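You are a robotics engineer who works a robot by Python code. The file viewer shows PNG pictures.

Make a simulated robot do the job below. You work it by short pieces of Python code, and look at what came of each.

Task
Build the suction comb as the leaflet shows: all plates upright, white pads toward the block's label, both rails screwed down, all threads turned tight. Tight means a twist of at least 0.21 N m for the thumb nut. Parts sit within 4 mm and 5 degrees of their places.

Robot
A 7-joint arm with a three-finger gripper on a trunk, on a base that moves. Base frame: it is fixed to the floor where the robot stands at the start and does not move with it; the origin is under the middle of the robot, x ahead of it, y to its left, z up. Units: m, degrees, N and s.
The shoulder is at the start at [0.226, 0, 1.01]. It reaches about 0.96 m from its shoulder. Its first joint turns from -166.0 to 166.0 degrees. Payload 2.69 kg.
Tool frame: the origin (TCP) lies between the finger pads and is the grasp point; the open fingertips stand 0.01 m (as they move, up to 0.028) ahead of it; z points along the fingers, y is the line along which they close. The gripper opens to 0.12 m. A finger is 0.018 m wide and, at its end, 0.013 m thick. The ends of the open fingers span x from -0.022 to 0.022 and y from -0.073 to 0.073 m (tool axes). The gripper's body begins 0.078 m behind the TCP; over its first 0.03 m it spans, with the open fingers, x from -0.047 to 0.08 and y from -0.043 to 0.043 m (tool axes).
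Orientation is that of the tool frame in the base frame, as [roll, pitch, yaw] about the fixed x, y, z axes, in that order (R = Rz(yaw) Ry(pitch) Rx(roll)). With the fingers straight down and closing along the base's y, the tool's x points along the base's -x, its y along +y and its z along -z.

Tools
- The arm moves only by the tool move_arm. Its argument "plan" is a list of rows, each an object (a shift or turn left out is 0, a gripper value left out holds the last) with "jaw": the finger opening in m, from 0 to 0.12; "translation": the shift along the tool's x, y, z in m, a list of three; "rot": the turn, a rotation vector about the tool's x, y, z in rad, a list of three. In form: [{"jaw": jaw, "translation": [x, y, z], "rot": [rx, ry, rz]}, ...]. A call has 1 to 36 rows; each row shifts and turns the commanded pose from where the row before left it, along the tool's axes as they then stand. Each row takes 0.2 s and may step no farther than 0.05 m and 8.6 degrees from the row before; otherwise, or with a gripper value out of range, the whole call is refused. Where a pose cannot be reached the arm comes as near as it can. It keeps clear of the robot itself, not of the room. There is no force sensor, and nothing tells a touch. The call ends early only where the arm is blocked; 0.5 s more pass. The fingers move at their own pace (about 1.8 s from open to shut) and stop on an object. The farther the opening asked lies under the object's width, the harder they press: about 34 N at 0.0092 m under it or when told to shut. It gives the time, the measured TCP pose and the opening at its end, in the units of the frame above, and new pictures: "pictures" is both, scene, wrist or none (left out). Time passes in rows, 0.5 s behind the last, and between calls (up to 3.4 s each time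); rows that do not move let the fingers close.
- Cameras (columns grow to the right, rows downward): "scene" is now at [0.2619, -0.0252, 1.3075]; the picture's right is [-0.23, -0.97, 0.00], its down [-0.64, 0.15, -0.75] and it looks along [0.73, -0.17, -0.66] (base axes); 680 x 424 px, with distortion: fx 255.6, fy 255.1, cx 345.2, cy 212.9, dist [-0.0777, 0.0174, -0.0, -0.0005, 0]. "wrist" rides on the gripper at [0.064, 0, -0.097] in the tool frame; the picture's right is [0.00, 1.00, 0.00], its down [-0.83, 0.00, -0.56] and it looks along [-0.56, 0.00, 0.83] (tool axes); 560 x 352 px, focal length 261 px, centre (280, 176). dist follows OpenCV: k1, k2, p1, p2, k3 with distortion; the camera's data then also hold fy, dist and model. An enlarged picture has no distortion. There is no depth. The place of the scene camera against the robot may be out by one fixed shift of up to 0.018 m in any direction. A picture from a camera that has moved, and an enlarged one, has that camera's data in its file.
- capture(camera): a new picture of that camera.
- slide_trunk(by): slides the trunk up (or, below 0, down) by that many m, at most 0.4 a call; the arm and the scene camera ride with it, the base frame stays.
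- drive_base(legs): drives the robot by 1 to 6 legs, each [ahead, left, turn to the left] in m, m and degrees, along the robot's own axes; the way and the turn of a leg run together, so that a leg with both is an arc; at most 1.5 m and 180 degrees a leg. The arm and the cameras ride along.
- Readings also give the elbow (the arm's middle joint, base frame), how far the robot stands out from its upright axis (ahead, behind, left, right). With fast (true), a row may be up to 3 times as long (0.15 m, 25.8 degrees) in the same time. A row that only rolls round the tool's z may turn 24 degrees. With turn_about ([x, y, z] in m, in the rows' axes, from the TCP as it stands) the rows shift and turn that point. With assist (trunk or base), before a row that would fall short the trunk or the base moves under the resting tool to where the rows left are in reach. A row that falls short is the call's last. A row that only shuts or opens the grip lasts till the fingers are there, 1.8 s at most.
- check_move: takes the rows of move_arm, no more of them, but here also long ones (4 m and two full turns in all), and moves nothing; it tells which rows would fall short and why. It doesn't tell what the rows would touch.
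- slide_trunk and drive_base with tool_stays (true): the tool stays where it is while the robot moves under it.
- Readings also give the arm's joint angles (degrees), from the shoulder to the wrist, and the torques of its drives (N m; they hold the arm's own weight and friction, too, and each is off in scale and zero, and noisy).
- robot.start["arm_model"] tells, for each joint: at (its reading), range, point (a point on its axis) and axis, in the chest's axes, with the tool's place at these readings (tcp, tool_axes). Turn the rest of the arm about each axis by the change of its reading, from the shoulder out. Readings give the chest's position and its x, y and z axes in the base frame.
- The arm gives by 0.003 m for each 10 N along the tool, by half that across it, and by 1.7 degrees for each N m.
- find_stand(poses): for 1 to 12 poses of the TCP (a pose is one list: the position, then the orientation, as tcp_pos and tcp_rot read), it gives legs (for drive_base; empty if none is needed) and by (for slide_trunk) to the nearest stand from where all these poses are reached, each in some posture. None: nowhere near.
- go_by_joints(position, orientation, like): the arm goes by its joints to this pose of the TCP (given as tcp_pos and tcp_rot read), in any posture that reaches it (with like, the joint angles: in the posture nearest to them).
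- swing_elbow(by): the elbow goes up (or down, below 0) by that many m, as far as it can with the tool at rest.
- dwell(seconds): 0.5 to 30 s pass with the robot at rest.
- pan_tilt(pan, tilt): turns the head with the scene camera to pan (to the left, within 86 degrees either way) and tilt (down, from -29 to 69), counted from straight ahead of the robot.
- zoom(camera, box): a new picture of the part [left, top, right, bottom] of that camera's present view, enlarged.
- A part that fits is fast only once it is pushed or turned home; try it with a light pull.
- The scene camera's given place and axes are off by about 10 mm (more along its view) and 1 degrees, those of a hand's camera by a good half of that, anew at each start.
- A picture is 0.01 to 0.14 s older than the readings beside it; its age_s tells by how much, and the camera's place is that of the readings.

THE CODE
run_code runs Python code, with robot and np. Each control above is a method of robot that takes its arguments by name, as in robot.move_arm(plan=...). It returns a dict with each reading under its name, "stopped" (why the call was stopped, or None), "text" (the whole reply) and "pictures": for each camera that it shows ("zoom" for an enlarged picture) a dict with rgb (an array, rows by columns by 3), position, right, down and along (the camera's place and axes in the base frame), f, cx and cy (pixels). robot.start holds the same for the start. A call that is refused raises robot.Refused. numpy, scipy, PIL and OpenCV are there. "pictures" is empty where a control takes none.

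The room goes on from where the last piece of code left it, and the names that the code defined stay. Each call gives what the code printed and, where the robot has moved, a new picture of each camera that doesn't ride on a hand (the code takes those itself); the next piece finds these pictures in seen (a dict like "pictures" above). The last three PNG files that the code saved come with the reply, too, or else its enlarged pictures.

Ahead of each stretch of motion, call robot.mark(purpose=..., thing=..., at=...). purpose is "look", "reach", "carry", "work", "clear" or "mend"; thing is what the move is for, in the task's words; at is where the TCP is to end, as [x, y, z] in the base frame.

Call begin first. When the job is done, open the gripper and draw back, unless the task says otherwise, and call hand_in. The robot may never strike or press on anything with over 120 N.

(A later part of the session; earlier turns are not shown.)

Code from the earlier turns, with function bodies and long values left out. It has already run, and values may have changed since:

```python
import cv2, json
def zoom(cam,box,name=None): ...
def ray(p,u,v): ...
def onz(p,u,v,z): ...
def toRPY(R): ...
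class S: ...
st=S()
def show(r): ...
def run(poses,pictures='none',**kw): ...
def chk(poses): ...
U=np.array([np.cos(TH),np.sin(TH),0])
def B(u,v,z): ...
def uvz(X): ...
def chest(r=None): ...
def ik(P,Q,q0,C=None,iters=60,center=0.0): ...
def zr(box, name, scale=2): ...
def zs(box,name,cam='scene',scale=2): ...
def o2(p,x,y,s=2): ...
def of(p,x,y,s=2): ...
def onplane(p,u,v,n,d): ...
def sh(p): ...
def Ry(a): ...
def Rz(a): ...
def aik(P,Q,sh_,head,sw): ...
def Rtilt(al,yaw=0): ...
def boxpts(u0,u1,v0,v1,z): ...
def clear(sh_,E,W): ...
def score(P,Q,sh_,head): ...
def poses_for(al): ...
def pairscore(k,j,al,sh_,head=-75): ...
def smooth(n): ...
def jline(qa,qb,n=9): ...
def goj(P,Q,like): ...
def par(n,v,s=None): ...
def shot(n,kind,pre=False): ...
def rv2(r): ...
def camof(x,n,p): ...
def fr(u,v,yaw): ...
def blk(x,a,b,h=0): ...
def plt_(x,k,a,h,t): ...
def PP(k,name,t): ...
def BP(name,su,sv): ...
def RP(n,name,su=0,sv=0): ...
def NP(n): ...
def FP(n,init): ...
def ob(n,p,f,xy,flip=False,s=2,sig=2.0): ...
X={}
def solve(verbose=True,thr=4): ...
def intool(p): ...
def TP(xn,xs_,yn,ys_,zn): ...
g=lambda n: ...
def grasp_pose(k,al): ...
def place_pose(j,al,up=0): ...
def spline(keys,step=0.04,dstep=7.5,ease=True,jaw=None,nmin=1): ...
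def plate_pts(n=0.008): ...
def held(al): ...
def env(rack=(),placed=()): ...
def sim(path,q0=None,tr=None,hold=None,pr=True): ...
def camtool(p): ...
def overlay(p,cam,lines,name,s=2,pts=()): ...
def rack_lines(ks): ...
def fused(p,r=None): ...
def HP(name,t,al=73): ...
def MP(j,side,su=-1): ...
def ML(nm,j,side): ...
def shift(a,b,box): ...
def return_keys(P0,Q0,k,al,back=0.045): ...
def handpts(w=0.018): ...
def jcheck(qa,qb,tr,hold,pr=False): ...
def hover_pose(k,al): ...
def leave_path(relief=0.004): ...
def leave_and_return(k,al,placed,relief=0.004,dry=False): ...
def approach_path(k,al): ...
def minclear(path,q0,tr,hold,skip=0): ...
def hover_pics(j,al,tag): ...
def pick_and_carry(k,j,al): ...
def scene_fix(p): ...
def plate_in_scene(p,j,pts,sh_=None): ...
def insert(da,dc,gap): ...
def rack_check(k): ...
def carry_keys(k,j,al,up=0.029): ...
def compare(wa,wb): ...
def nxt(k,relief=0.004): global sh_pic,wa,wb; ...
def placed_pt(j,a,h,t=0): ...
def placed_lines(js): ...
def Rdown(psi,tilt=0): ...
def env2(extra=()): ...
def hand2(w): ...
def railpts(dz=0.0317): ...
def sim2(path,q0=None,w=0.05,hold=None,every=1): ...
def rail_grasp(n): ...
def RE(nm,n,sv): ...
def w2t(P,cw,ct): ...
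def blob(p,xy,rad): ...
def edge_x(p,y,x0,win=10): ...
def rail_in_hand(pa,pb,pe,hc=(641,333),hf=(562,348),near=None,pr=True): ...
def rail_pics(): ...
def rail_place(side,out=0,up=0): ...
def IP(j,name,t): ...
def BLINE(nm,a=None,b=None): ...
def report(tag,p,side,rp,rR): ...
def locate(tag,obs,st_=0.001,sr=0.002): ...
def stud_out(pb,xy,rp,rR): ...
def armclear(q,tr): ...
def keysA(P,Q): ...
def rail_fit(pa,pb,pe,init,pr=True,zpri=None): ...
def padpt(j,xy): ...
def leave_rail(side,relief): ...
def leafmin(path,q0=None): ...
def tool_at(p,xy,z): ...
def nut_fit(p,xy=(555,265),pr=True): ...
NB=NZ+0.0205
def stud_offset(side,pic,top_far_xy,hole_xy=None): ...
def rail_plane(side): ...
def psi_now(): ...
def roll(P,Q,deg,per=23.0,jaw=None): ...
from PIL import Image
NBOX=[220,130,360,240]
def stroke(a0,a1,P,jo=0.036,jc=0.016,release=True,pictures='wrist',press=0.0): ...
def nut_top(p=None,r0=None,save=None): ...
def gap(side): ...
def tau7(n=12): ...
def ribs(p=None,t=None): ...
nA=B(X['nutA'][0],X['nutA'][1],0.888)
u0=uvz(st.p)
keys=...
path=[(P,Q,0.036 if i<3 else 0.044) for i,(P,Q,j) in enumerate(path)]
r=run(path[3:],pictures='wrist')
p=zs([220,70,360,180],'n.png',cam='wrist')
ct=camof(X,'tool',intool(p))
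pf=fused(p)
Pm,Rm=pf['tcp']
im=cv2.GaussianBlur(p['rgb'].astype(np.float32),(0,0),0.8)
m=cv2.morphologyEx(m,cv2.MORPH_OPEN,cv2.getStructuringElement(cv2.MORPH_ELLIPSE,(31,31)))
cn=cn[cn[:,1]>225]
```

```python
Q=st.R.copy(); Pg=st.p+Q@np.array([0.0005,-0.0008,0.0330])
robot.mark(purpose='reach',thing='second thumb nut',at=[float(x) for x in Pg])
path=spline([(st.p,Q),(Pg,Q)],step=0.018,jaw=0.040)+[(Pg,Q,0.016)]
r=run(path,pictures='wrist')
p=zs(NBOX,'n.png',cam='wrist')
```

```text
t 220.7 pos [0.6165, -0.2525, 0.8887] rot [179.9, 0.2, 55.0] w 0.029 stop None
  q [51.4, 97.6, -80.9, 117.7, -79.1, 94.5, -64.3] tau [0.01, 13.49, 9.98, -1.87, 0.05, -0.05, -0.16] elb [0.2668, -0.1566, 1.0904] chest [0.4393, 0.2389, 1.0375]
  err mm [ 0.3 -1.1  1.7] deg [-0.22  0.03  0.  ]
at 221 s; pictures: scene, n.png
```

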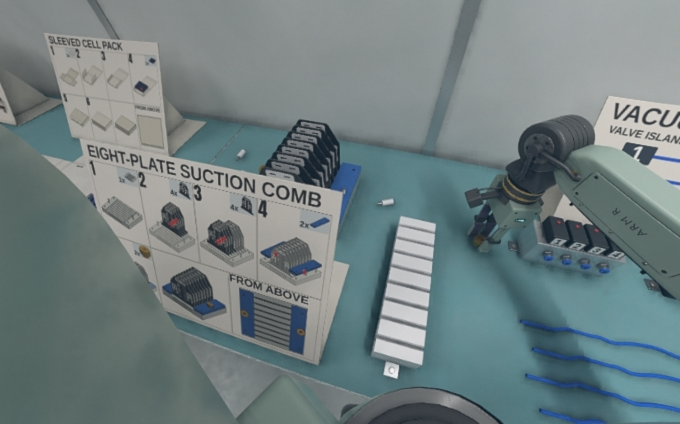

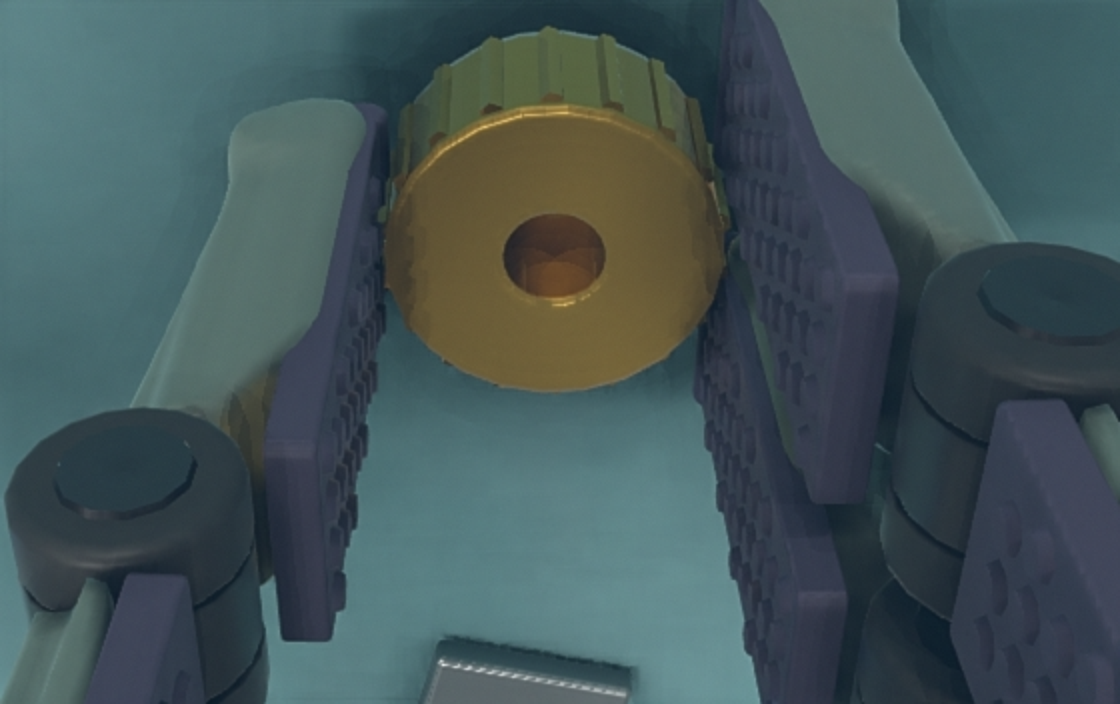

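```python
Hh=blk(X,-0.1,0,g('hs')+NB)+[0,0,0.022]; h=uvz(Hh); u0=uvz(st.p); Qh=Rdown(-14)
keys=[(st.p,st.R),(B(u0[0]+0.008,u0[1],0.935),st.R),(B(0.39,0.595,0.978),Qh),(B(0.52,0.604,0.988),Qh),(B(h[0]-0.012,h[1],0.979),Qh),(Hh,Qh)]
path=spline(keys,step=0.04,jaw=0.016)
hold=np.array([[0.015*np.cos(a),0.015*np.sin(a),z] for a in np.arange(0,6.28,0.8) for z in (0.017,0.038)])
sim2(path,w=0.029,hold=hold); print(leafmin(path)); chk(path)
```

```text
[0.3119 0.5887 0.9078]  -15 [ 51  99 -79 117 -77  96 -64] e0.0000 elb [0.11 0.3  1.1 ] arm 0.099 hand 0.024 part 0.014
[0.3234 0.5889 0.9434]  -15 [ 50 101 -75 116 -73  98 -63] e0.0000 elb [0.11 0.3  1.12] arm 0.120 hand 0.059 part 0.049
[0.3536 0.5917 0.9656]  -14 [ 46 104 -73 115 -70  99 -59] e0.0000 elb [0.12 0.32 1.13] arm 0.120 hand 0.054 part 0.053
[0.3892 0.5949 0.9779]  -14 [ 42 106 -72 115 -68  99 -54] e0.0000 elb [0.14 0.34 1.15] arm 0.120 hand 0.052 part 0.042
[0.4266 0.5977 0.9828]  -14 [ 37 108 -73 115 -67  98 -49] e0.0000 elb [0.15 0.37 1.16] arm 0.119 hand 0.054 part 0.044
[0.4642 0.6002 0.9861]  -14 [ 32 109 -73 114 -66  97 -45] e0.0000 elb [0.17 0.39 1.17] arm 0.119 hand 0.057 part 0.048
[0.502  0.6027 0.9878]  -14 [ 27 111 -74 113 -65  96 -41] e0.0000 elb [0.2  0.41 1.17] arm 0.118 hand 0.059 part 0.051
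[0.5397 0.6056 0.9877]  -14 [ 21 112 -76 111 -65  95 -37] e0.0000 elb [0.22 0.44 1.18] arm 0.117 hand 0.071 part 0.066
[0.5774 0.609  0.9852]  -14 [ 15 113 -78 109 -65  94 -34] e0.0000 elb [0.25 0.46 1.18] arm 0.112 hand 0.055 part 0.053
[0.6147 0.611  0.9792]  -14 [  9 113 -80 106 -65  92 -31] e0.0000 elb [0.28 0.48 1.18] arm 0.082 hand 0.025 part 0.033
[0.6276 0.611  0.9687]  -14 [  7 113 -82 106 -66  91 -30] e0.0000 elb [0.29 0.48 1.18] arm 0.065 hand 0.012 part 0.025
[0.155 0.155 0.155 0.155 0.155 0.155 0.155 0.155 0.152 0.144 0.139]
every row is in reach
at 221 s; pictures: scene
```

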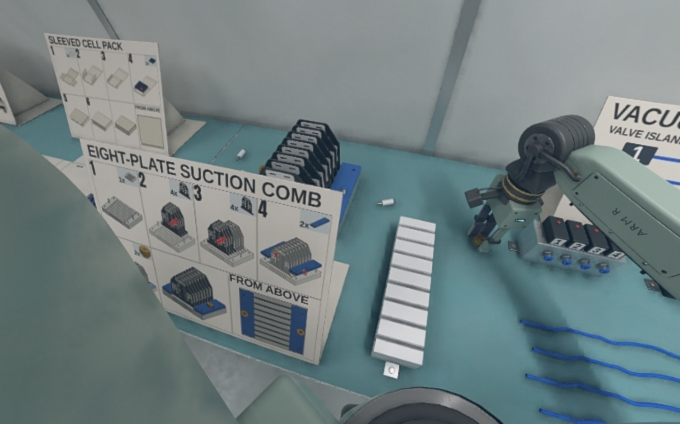

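```python
path=path[:-2]+[(B(h[0]-0.024,h[1]-0.0005,0.982),Qh,0.016),(B(h[0]-0.009,h[1],0.977),Qh,0.016),(B(h[0]-0.002,h[1],0.9715),Qh,0.016),(Hh,Qh,0.016)]
robot.mark(purpose='carry',thing='second thumb nut',at=[float(x) for x in Hh-[0,0,0.03]])
r=run(path,pictures='wrist')
Image.fromarray(r['pictures']['wrist']['rgb']).resize((1120,704),Image.LANCZOS).save('w.png')
pn=zs(NBOX,'n.png',cam='wrist')
ps=zs([245,85,335,141],'s.png',cam='wrist')
```

```text
t 223.6 pos [0.8745, -0.0647, 0.97] rot [-179.9, 0.0, 54.1] w 0.029 stop None
  q [6.3, 110.2, -79.6, 105.4, -67.7, 94.2, -29.1] tau [0.75, 13.75, 10.48, -2.91, -0.05, -0.13, -0.11] elb [0.5355, -0.1886, 1.1632] chest [0.4394, 0.2402, 1.0356]
  err mm [ 1.  -0.1  1.3] deg [0.06 0.08 0.1 ]
at 224 s; pictures: scene, w.png, n.png, s.png
```

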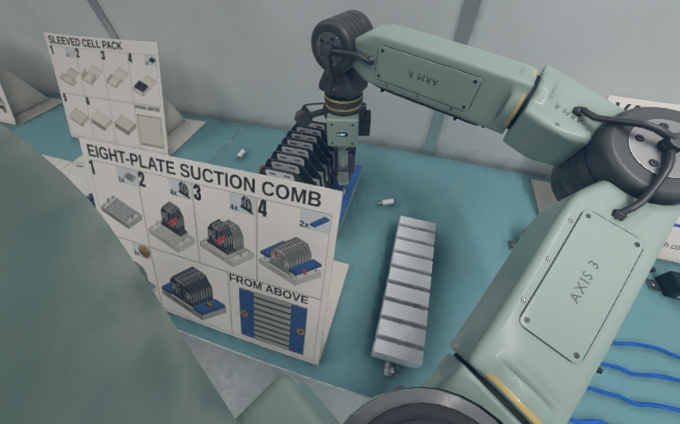

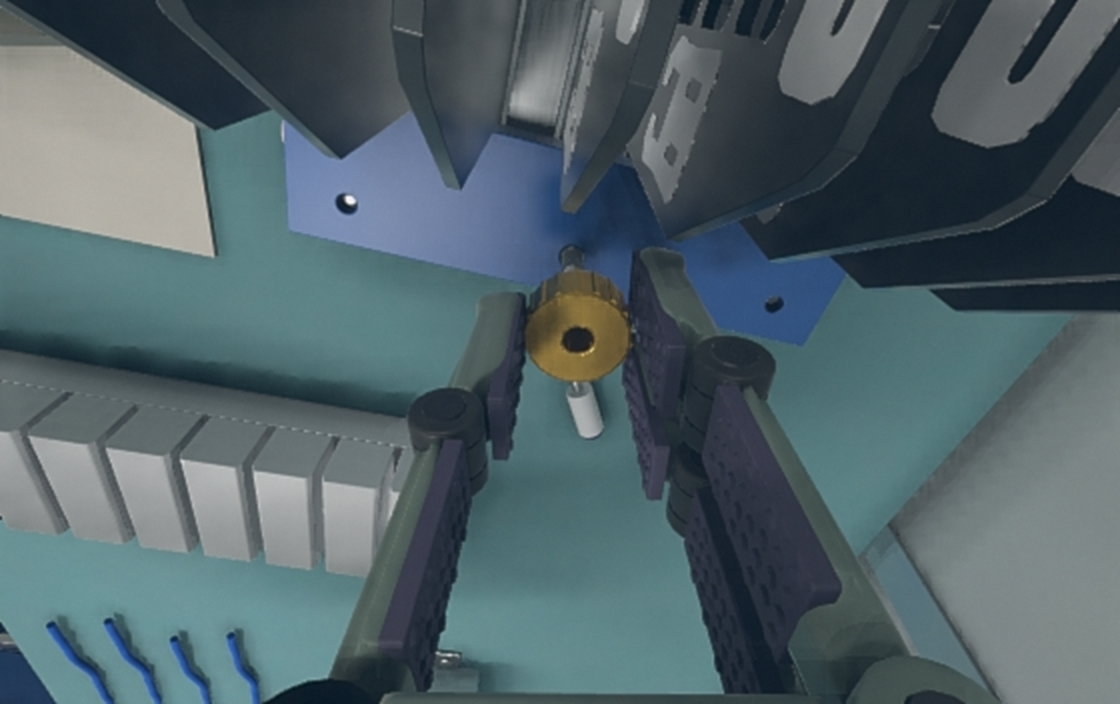

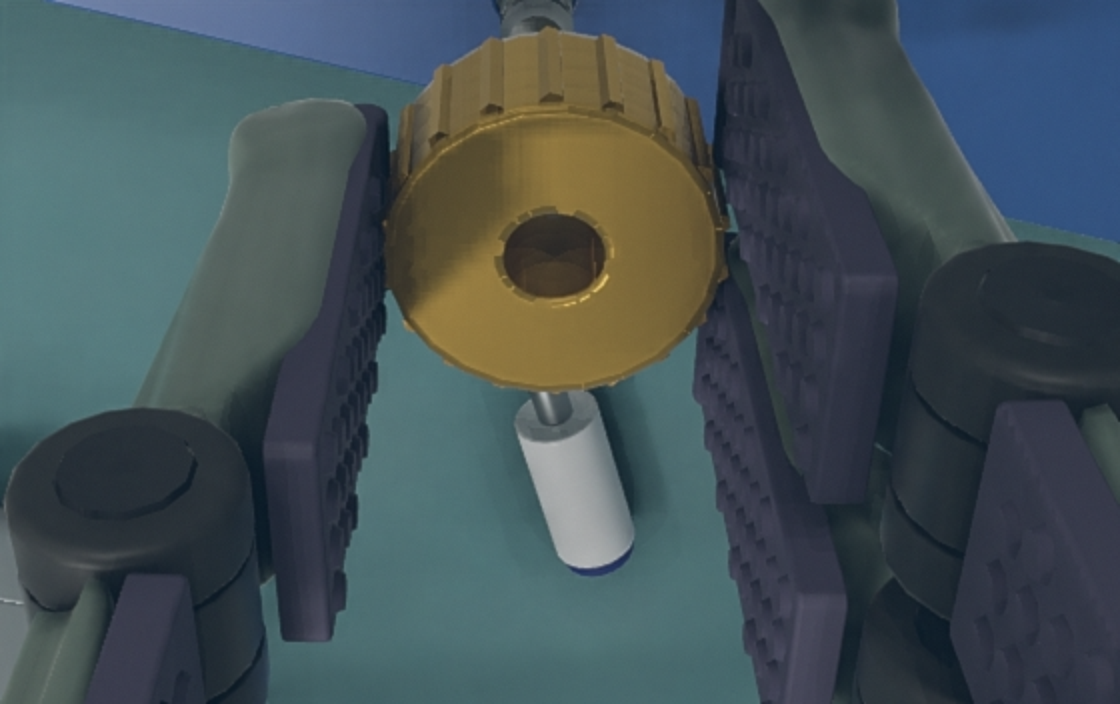

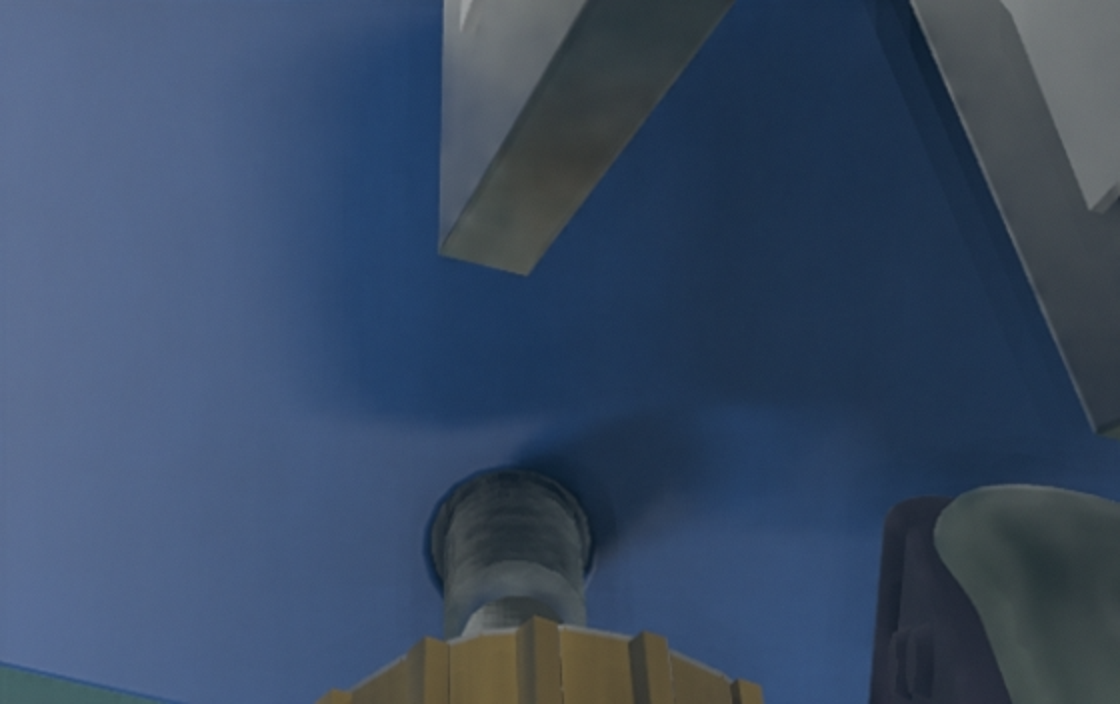

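```python
T_,mid=stud_offset(-1,fused(ps),(520,597),(510,545))
for z in (0.0166,0.0172,0.018): print(np.round(tool_at(pn,(554.5,255.5),z)*1000,2))
print(uvz(st.p), fused(ps)['tcp'])
```

```text
rail hole mid in tool [-0.22 -0.78 73.98] expected [ 0.01 -0.58 73.18]
centre hole [-0.13 -0.73 73.98]
stud top in tool [ 0.04 -0.42 60.18]
[ 0.96  0.16 16.6 ]
[ 0.57  0.18 17.2 ]
[ 0.06  0.21 18.  ]
[0.6276 0.611  0.9687] (array([ 0.8741, -0.065 ,  0.969 ]), array([[ 0.5865,  0.8099, -0.0011],
       [ 0.8099, -0.5865,  0.0011],
       [ 0.0002, -0.0016, -1.    ]]))
at 224 s; pictures: h0.png, h1.png
```

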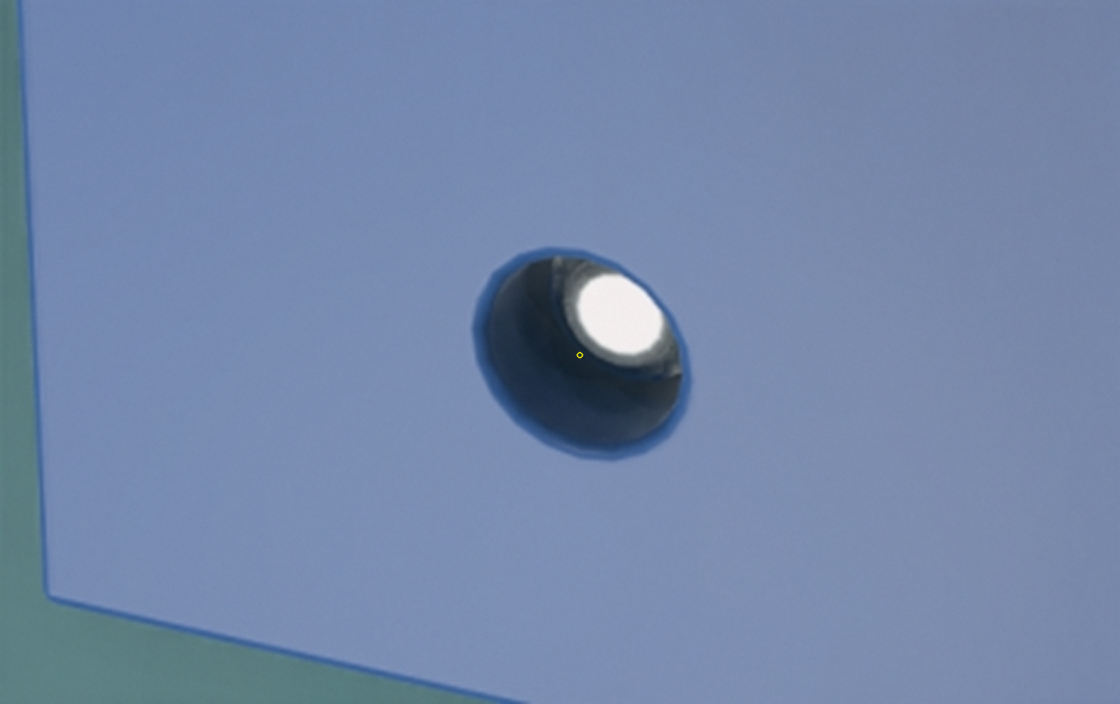

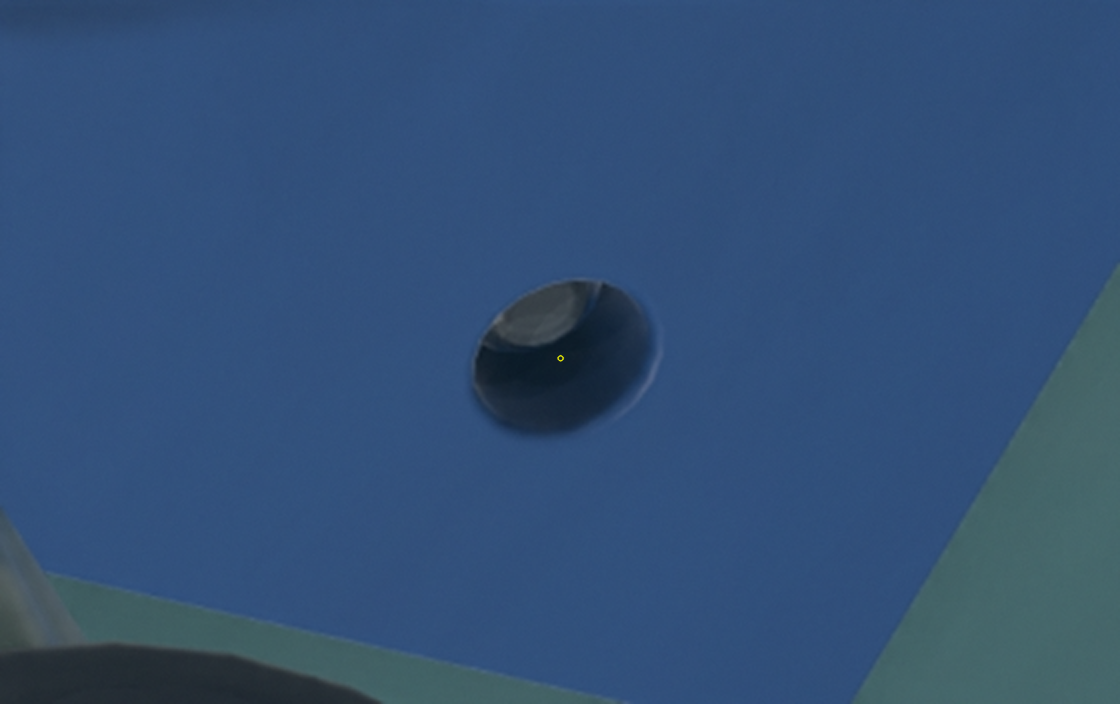

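```python
Q=st.R.copy(); P1=st.p+Q@np.array([-0.0007,-0.0004,0.0205])
r=run(spline([(st.p,Q),(P1,Q)],step=0.012,jaw=0.016),pictures='none')
m=rail_plane(-1); pn=zs(NBOX,'n.png',cam='wrist')
```

```text
t 224.7 pos [0.872, -0.0656, 0.9489] rot [-179.9, 0.0, 54.1] w 0.029 stop None
  q [6.7, 108.8, -81.3, 107.0, -69.4, 92.4, -28.7] tau [0.06, 14.14, 10.51, -2.7, -0.11, -0.03, -0.08] elb [0.5354, -0.1911, 1.1559] chest [0.4394, 0.2403, 1.0356]
  err mm [-0.8 -0.7  0.7] deg [0.06 0.08 0.1 ]
rail hole mid in tool [ 1.21 -0.41 53.35] expected [ 1.21  0.27 52.44]
at 225 s; pictures: scene, n.png
```

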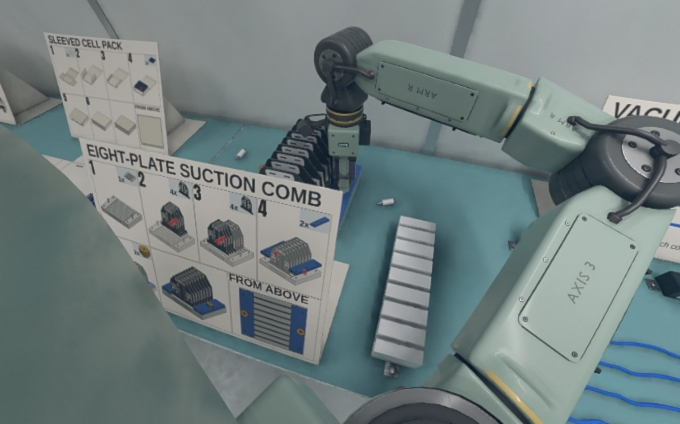

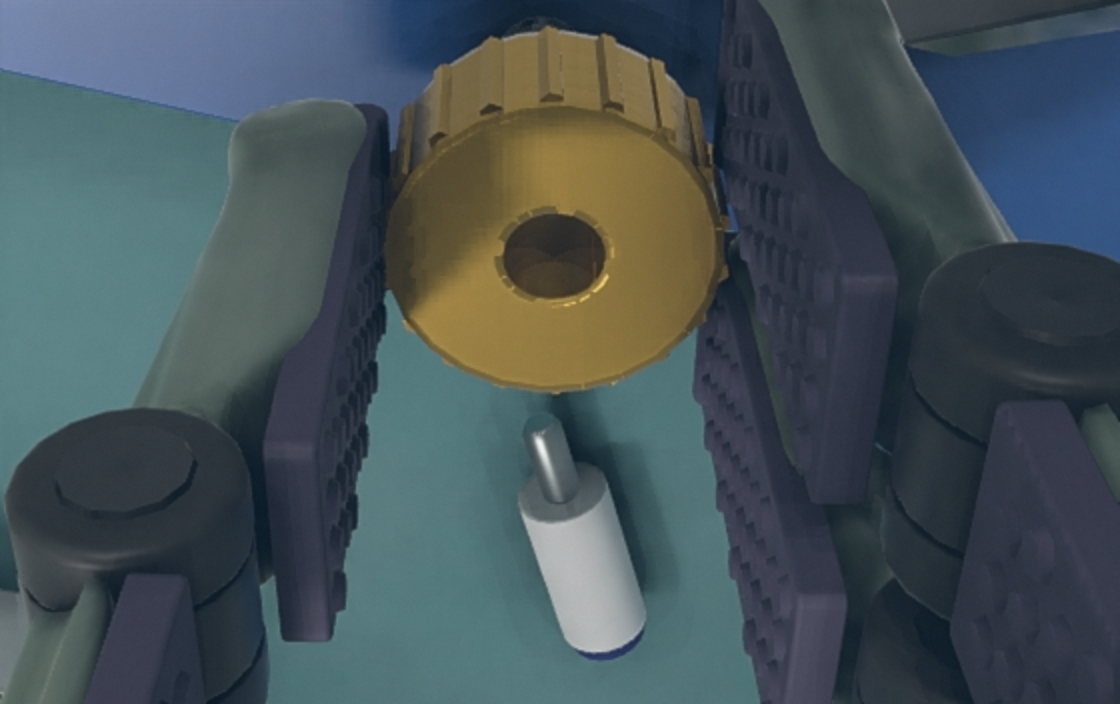

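```python
Q=st.R.copy(); P2=st.p+Q@np.array([0.0003,0,0.0118])
r=run(spline([(st.p,Q),(P2,Q)],step=0.004,jaw=0.016),pictures='none')
m=rail_plane(-1); pn=zs(NBOX,'n.png',cam='wrist')
```

```text
t 225.6 pos [0.8738, -0.0639, 0.9401] rot [-179.7, 0.0, 54.3] w 0.029 stop None
  q [6.5, 108.2, -82.2, 107.3, -70.1, 91.8, -28.5] tau [1.72, 12.85, 8.46, -3.06, -1.0, -0.21, -0.17] elb [0.5368, -0.1897, 1.1512] chest [0.439, 0.2407, 1.0358]
  err mm [0.8 0.8 3.7] deg [0.18 0.24 0.3 ]
rail hole mid in tool [-0.11  0.12 44.56] expected [ 0.51 -0.11 42.86]
at 226 s; pictures: scene, n.png
```

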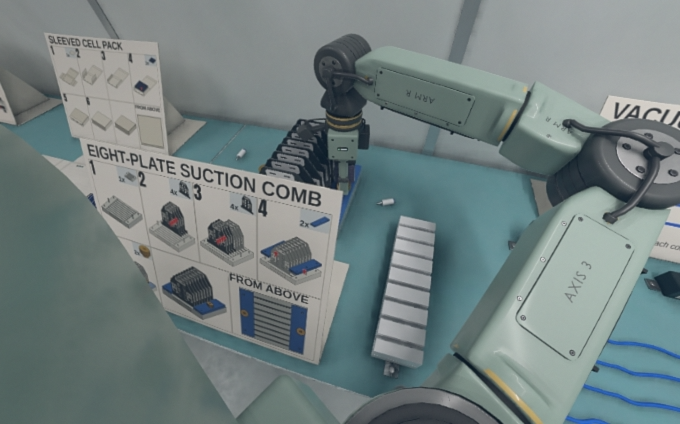

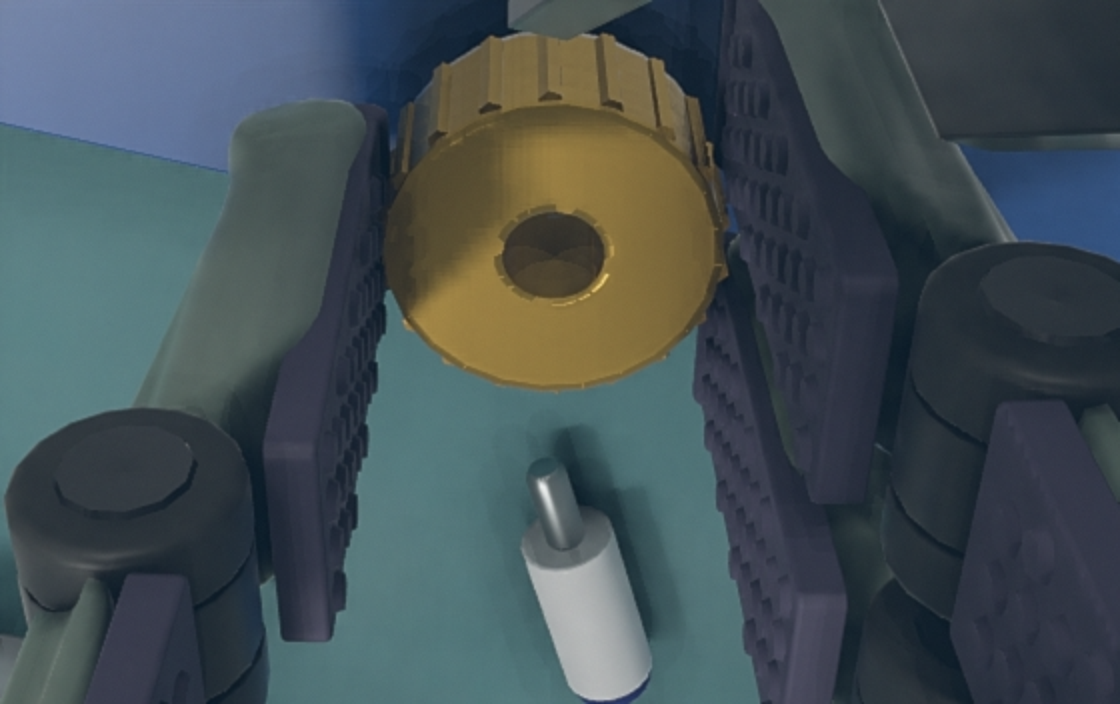

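```python
Q=st.R.copy(); PR=st.p+Q@np.array([-0.0009,0.0005,-0.0002])
path=[(PR,Q,0.016)]+roll(PR,Q,188,jaw=0.016)
sim2(path,w=0.029,every=2); chk(path)
robot.mark(purpose='work',thing='right thumb nut',at=[float(x) for x in PR])
r=run(path,pictures='wrist')
Image.fromarray(r['pictures']['wrist']['rgb']).resize((1120,704),Image.LANCZOS).save('w.png')
m=rail_plane(-1); pn=zs(NBOX,'n.png',cam='wrist')
```

```text
[0.6264 0.6114 0.9366]  -14 [  7 108 -82 108 -71  91 -28] e0.0000 elb [0.29 0.49 1.15] arm 0.043 hand 0.011 part 0.000
[0.6264 0.6114 0.9366]   28 [  7 113 -86 108 -67  87  12] e0.0000 elb [0.29 0.48 1.18] arm 0.043 hand 0.011 part 0.000
[0.6264 0.6114 0.9366]   70 [  8 118 -90 108 -63  82  51] e0.0000 elb [0.3  0.47 1.21] arm 0.043 hand 0.011 part 0.000
[0.6264 0.6114 0.9366]  111 [  7 124 -94 108 -58  77  90] e0.0000 elb [0.31 0.45 1.24] arm 0.043 hand 0.011 part 0.000
[0.6264 0.6114 0.9366]  153 [  8 124 -94 108 -58  77 132] e0.0000 elb [0.31 0.45 1.24] arm 0.043 hand 0.011 part 0.000
[0.6264 0.6114 0.9366]  174 [  8 124 -94 108 -58  77 153] e0.0000 elb [0.31 0.45 1.24] arm 0.043 hand 0.011 part 0.000
every row is in reach
t 228.2 pos [0.8748, -0.0648, 0.9389] rot [179.9, 0.2, -133.8] w 0.029 stop None
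  q [7.2, 112.7, -85.4, 107.4, -66.8, 87.4, 157.8] tau [2.21, 14.41, 7.43, -4.69, -0.92, 0.7, -0.09] elb [0.5322, -0.1841, 1.1776] chest [0.4379, 0.2408, 1.0345]
  err mm [2.  0.9 2.3] deg [ 0.21 -0.07  0.2 ]
rail hole mid in tool [ 0.74  0.25 43.9 ] expected [-0.45  0.53 42.51]
at 228 s; pictures: scene, w.png, n.png
```

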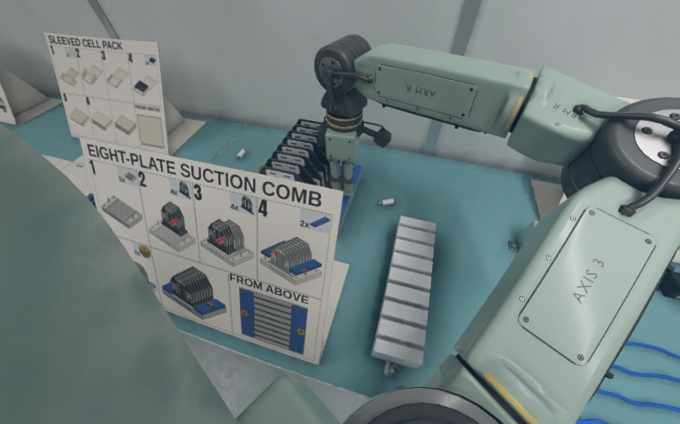

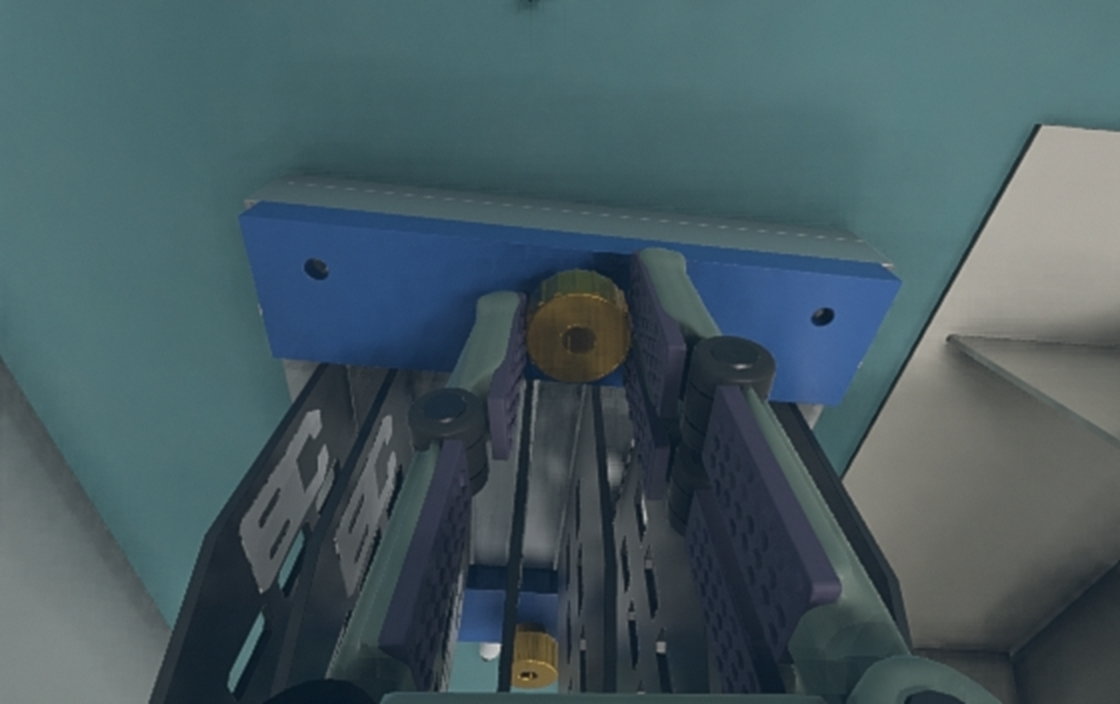

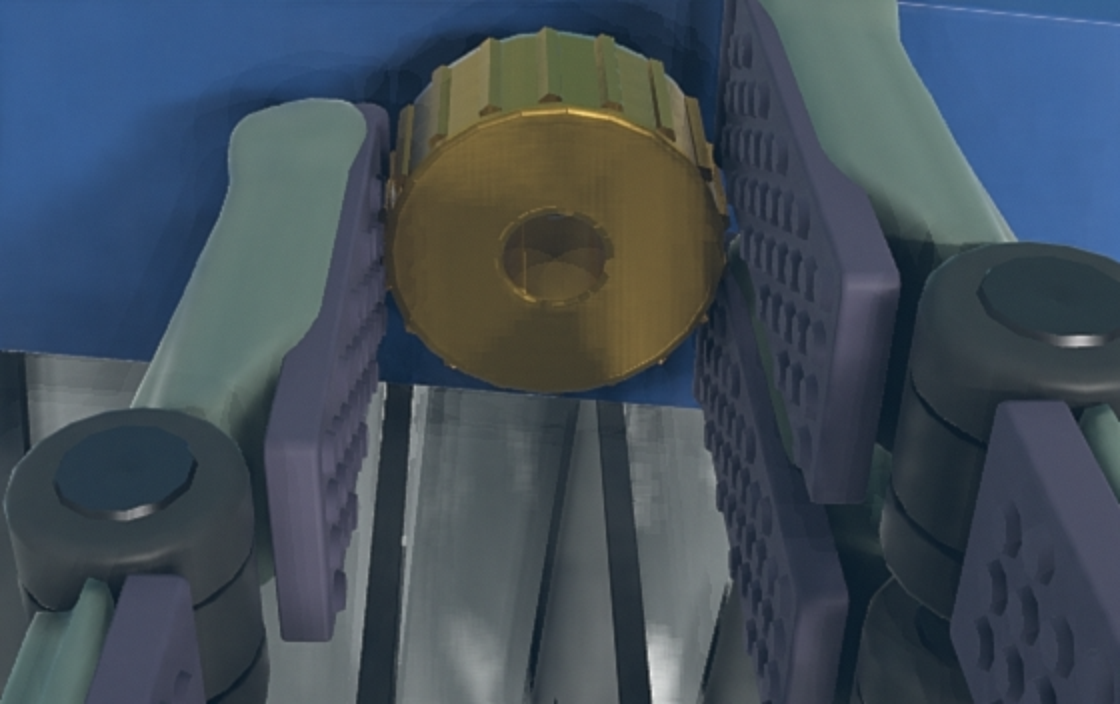

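```python
from scipy.ndimage import map_coordinates
def nut_top2(p=None,r0=None):
    p=zoom('wrist',NBOX) if p is None else p
    ct=camof(X,'tool',intool(p)); im=cv2.GaussianBlur(p['rgb'].astype(np.float32),(0,0),0.7); y=(im[:,:,0]-im[:,:,2])/(im[:,:,0]+im[:,:,2]+1)
    c=np.array([277.5,128.]); pts=[]
    for a in np.radians(np.arange(-8,189,2)):
        s=np.arange(50,100,0.25); v=map_coordinates(y,[c[1]+s*np.sin(a),c[0]+s*np.cos(a)],order=1,mode='nearest')
        k=np.argmax(v<0.5*np.median(v[:20]))
        if k>0: pts.append([c[0]+s[k]*np.cos(a)+0.5,c[1]+s[k]*np.sin(a)+0.5])
    pts=np.array(pts)
    def fit(z):
        W=np.array([onz(ct,*q,z) for q in pts])[:,:2]; w=np.ones(len(W),bool)
        for _ in range(5):
            A=np.c_[2*W[w],np.ones(w.sum())]; s=np.linalg.lstsq(A,(W[w]**2).sum(1),rcond=None)[0]; r=np.sqrt(s[2]+s[0]**2+s[1]**2)
            e=np.linalg.norm(W-s[:2],axis=1)-r; w=(e<max(np.percentile(e,70),0.00003))&(e>-0.0004)
        return s[:2],r,w.sum(),e[w].std()
    c0,r,nw,sd=fit(0.0169)
    if r0 is None: print('r',r*1000,c0*1000,nw,sd*1000); return r
    z=ct['position'][2]+(0.0169-ct['position'][2])*r0/r; c0,r,nw,sd=fit(z)
    print('nut top',np.round(c0*1000,2),'z %.2f'%(z*1000),'n',nw,'sd %.2f'%(sd*1000)); return np.r_[c0,z]
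R0B=np.mean([nut_top2() for _ in range(3)]); t=nut_top2(r0=R0B); ribs(t=t)
pl=zs([232,298,302,342],'l.png',cam='wrist')
ct=camof(X,'tool',intool(pl)); Pm,Rm=fused(pl)['tcp']
```

```text
r 13.508524169335775 [-0.0159 -0.2209] 69 0.0954966317489921
r 13.517177716560505 [-0.0068 -0.1905] 69 0.0994312505518012
r 13.52621398647875 [-0.0101 -0.2012] 69 0.0952971352273201
nut top [ 0.08 -0.17] z 16.78 n 69 sd 0.10
rib phase [3.04]
at 228 s; pictures: l.png
```

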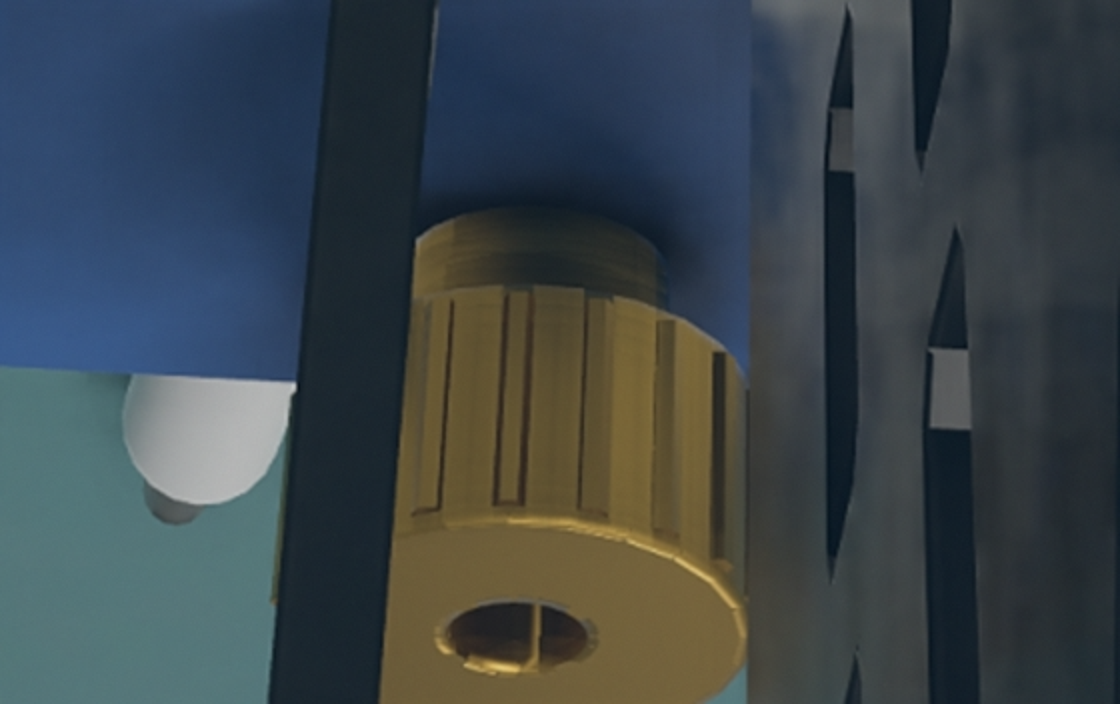

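```python
def at_u(xy,u):
    o,d=ray(*o2(ct,*xy)); o=Pm+Rm@o; d=Rm@d; return uvz(o+d*(u-o@U)/(d@U))
uc=uvz(blk(X,0.1,0,0))[0]
print('top centre',at_u((516,636),uc)); print('top near rim',at_u((518,520),uc-0.014)); print('knurl bottom near',at_u((525,285),uc-0.0145)); print('collar bottom near',at_u((533,207),uc-0.0085))
a=at_u((665,265),uc); b=at_u((535,265),uc); print('collar r',a-b)
print('rail outer edge', [at_u((200,376),uc+e) for e in (0.012,0.014,0.016,0.018)], 'rail z',blk(X,0.1,0,0.014)[2])
print([k for k in X.keys()])
```

```text
top centre [0.8276 0.6105 0.9166]
top near rim [0.8136 0.6114 0.9164]
knurl bottom near [0.8131 0.6118 0.9026]
collar bottom near [0.8191 0.6112 0.8944]
collar r [ 0.     -0.0086 -0.0005]
rail outer edge [array([0.8396, 0.632 , 0.8961]), array([0.8416, 0.6321, 0.8951]), array([0.8436, 0.6321, 0.8941]), array([0.8456, 0.6322, 0.8931])] rail z 0.8958622071707618
['he_t', 'he_r', 'pre', 'zt', 'blk', 'bz', 'BL', 'BW', 'SL', 'pu', 'pv', 'hs', 'hp', 'pitch', 'sw', 'rack', 'rp', 'H', 'wf', 'hf', 'wb', 'hsh', 'wt', 'T', 'railA', 'railB', 'RL', 'RW', 'RH', 'ro', 'nutA', 'nutB', 'NH', 'w4_t', 'w4_r', 's4_t', 's4_r', 's1_t', 's1_r', 'w1_t', 'w1_r', 'w2_t', 'w2_r', 'screw', 'rtr', 'rtl', 'rbr', 'tool_t', 'tool_r', 'zo', 'z18', 'xo', 'xi', 'xs', 'yo', 'y18', 'w5_t', 'w5_r', 'w6_t', 'w6_r', 'w7_t', 'w7_r', 's7_t', 's7_r', 'mw', 'hp7', 'hr7', 'ml0', 'ml1', 'ml2', 'ml3', 'ml4', 'w10_t', 'w10_r', 'h7_t', 'h7_r', 'h6_t', 'h6_r', 'h5_t', 'h5_r', 'h4_t', 'h4_r', 'h3_t', 'h3_r', 'h2_t', 'h2_r', 'h1_t', 'h1_r', 'wl_t', 'wl_r', 'rB_t', 'rB_r', 'e1', 'e2', 'z64', 'y64', 'e3', 'e4', 'e5', 'lfc', 'hB_t', 'hB_r', 'pa', 'pl', 'SD', 'f1', 'f2', 'f3', 'rk1', 'rk2', 'sc2', 'iB_t', 'iB_r', 'jB_t', 'jB_r', 'g1', 'g2', 'g3', 'g4', 'hA_t', 'hA_r', 'iA_t', 'iA_r']
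at 228 s; pictures: none, as the robot has not moved
```

```python
P=st.p+np.array([0,0,0.0016]); Q=st.R.copy()
r=run([(P,Q,0.016),(P,Q,0.0355)])
m=rail_plane(-1); pn=zs(NBOX,'n.png',cam='wrist'); t=nut_top2(pn,R0B)
```

```text
t 228.9 pos [0.8742, -0.0673, 0.9403] rot [179.9, 0.2, -133.8] w 0.0353 stop None
  q [7.4, 112.7, -85.3, 107.5, -66.8, 87.5, 157.6] tau [-0.29, 14.27, 9.7, -3.75, 0.1, 0.11, -0.1] elb [0.5271, -0.1822, 1.1778] chest [0.438, 0.2404, 1.0346]
  err mm [ 1.4 -1.6  2.1] deg [ 0.21 -0.07  0.2 ]
rail hole mid in tool [-1.42  0.76 43.96] expected [-1.31  1.1  43.7 ]
nut top [2.2  0.39] z 11.31 n 69 sd 0.05
at 229 s; pictures: scene, n.png
```

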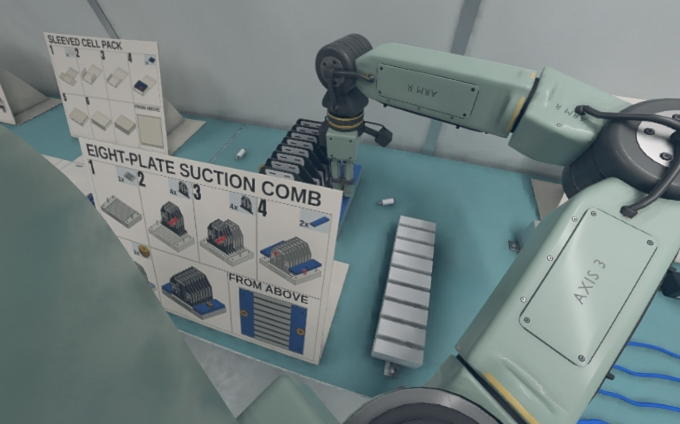

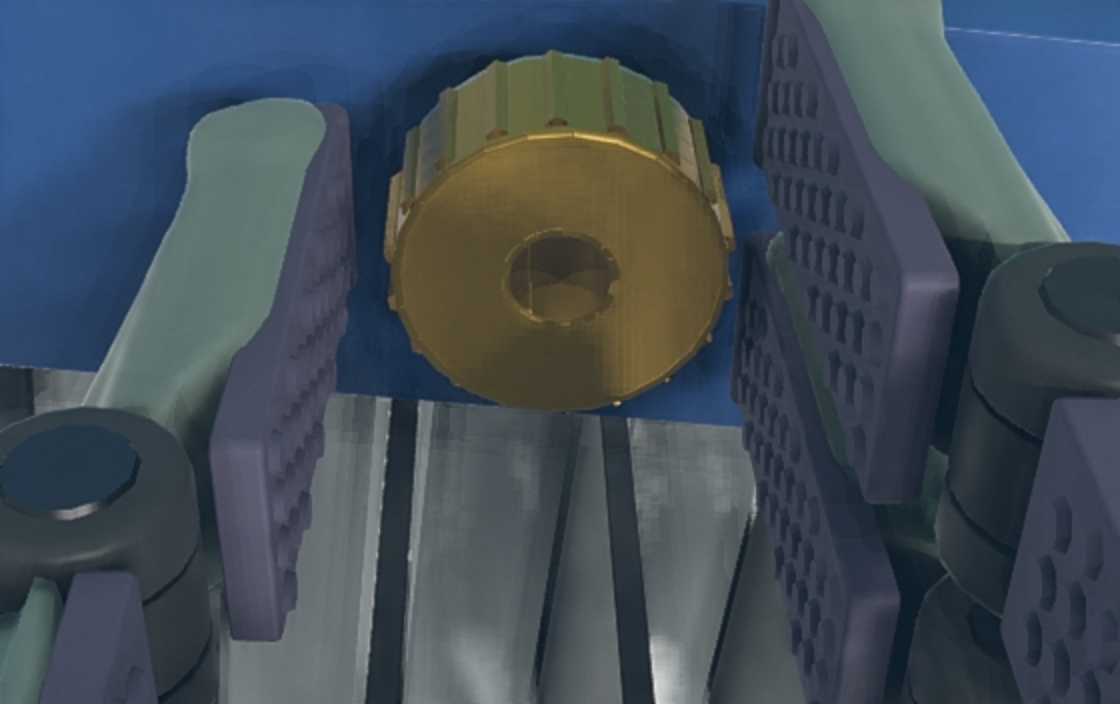

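```python
PR=st.p+st.R@np.array([-0.0007,0.0005,0.0008])
robot.mark(purpose='work',thing='right thumb nut',at=[float(x) for x in PR])
def rstate():
    m=rail_plane(-1); p=zoom('wrist',NBOX); 
    ph=ribs(p,np.array([m[0]-0.0002,0.0002,0.0169])); return m,ph,p
r=run(stroke(-14,174,PR,jo=0.0355,release=False,press=0.0009)); m,ph,p=rstate()
Image.fromarray(p['rgb']).resize((1120,704),Image.BICUBIC).save('n0.png')
if not r['stopped']:
    PR=st.p+[0,0,-0.0003]; r=run(stroke(-14,174,PR,jo=0.0355)); m,ph,p=rstate()
    Image.fromarray(p['rgb']).resize((1120,704),Image.BICUBIC).save('n.png')
```

```text
t 234.4 pos [0.8739, -0.0649, 0.9374] rot [-179.9, 0.5, -134.0] w 0.0293 stop None
  q [7.2, 111.5, -84.8, 107.9, -67.9, 87.7, 158.6] tau [2.55, 14.95, 8.73, -3.5, -0.48, 1.13, -0.1] elb [0.5293, -0.185, 1.1726] chest [0.4384, 0.2402, 1.0366]
  err mm [ 0.9 -0.1  0.9] deg [ 0.29 -0.42 -0.  ]
rail hole mid in tool [ 2.17  0.61 42.08] expected [ 0.78  0.69 41.77]
rib phase [-2.85]
t 240.1 pos [0.8756, -0.0653, 0.9364] rot [180.0, 0.5, -133.9] w 0.0293 stop None
  q [7.1, 110.2, -83.9, 107.8, -68.8, 88.9, 158.9] tau [2.27, 14.73, 10.35, -4.43, -0.51, 1.16, -0.14] elb [0.532, -0.187, 1.1628] chest [0.4401, 0.2398, 1.0338]
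  err mm [ 2.6 -0.5  0.2] deg [ 0.36 -0.35  0.1 ]
rail hole mid in tool [ 1.71  0.68 40.76] expected [ 0.39  0.61 40.3 ]
rib phase [4.08]
at 240 s; pictures: scene, n0.png, n.png
```

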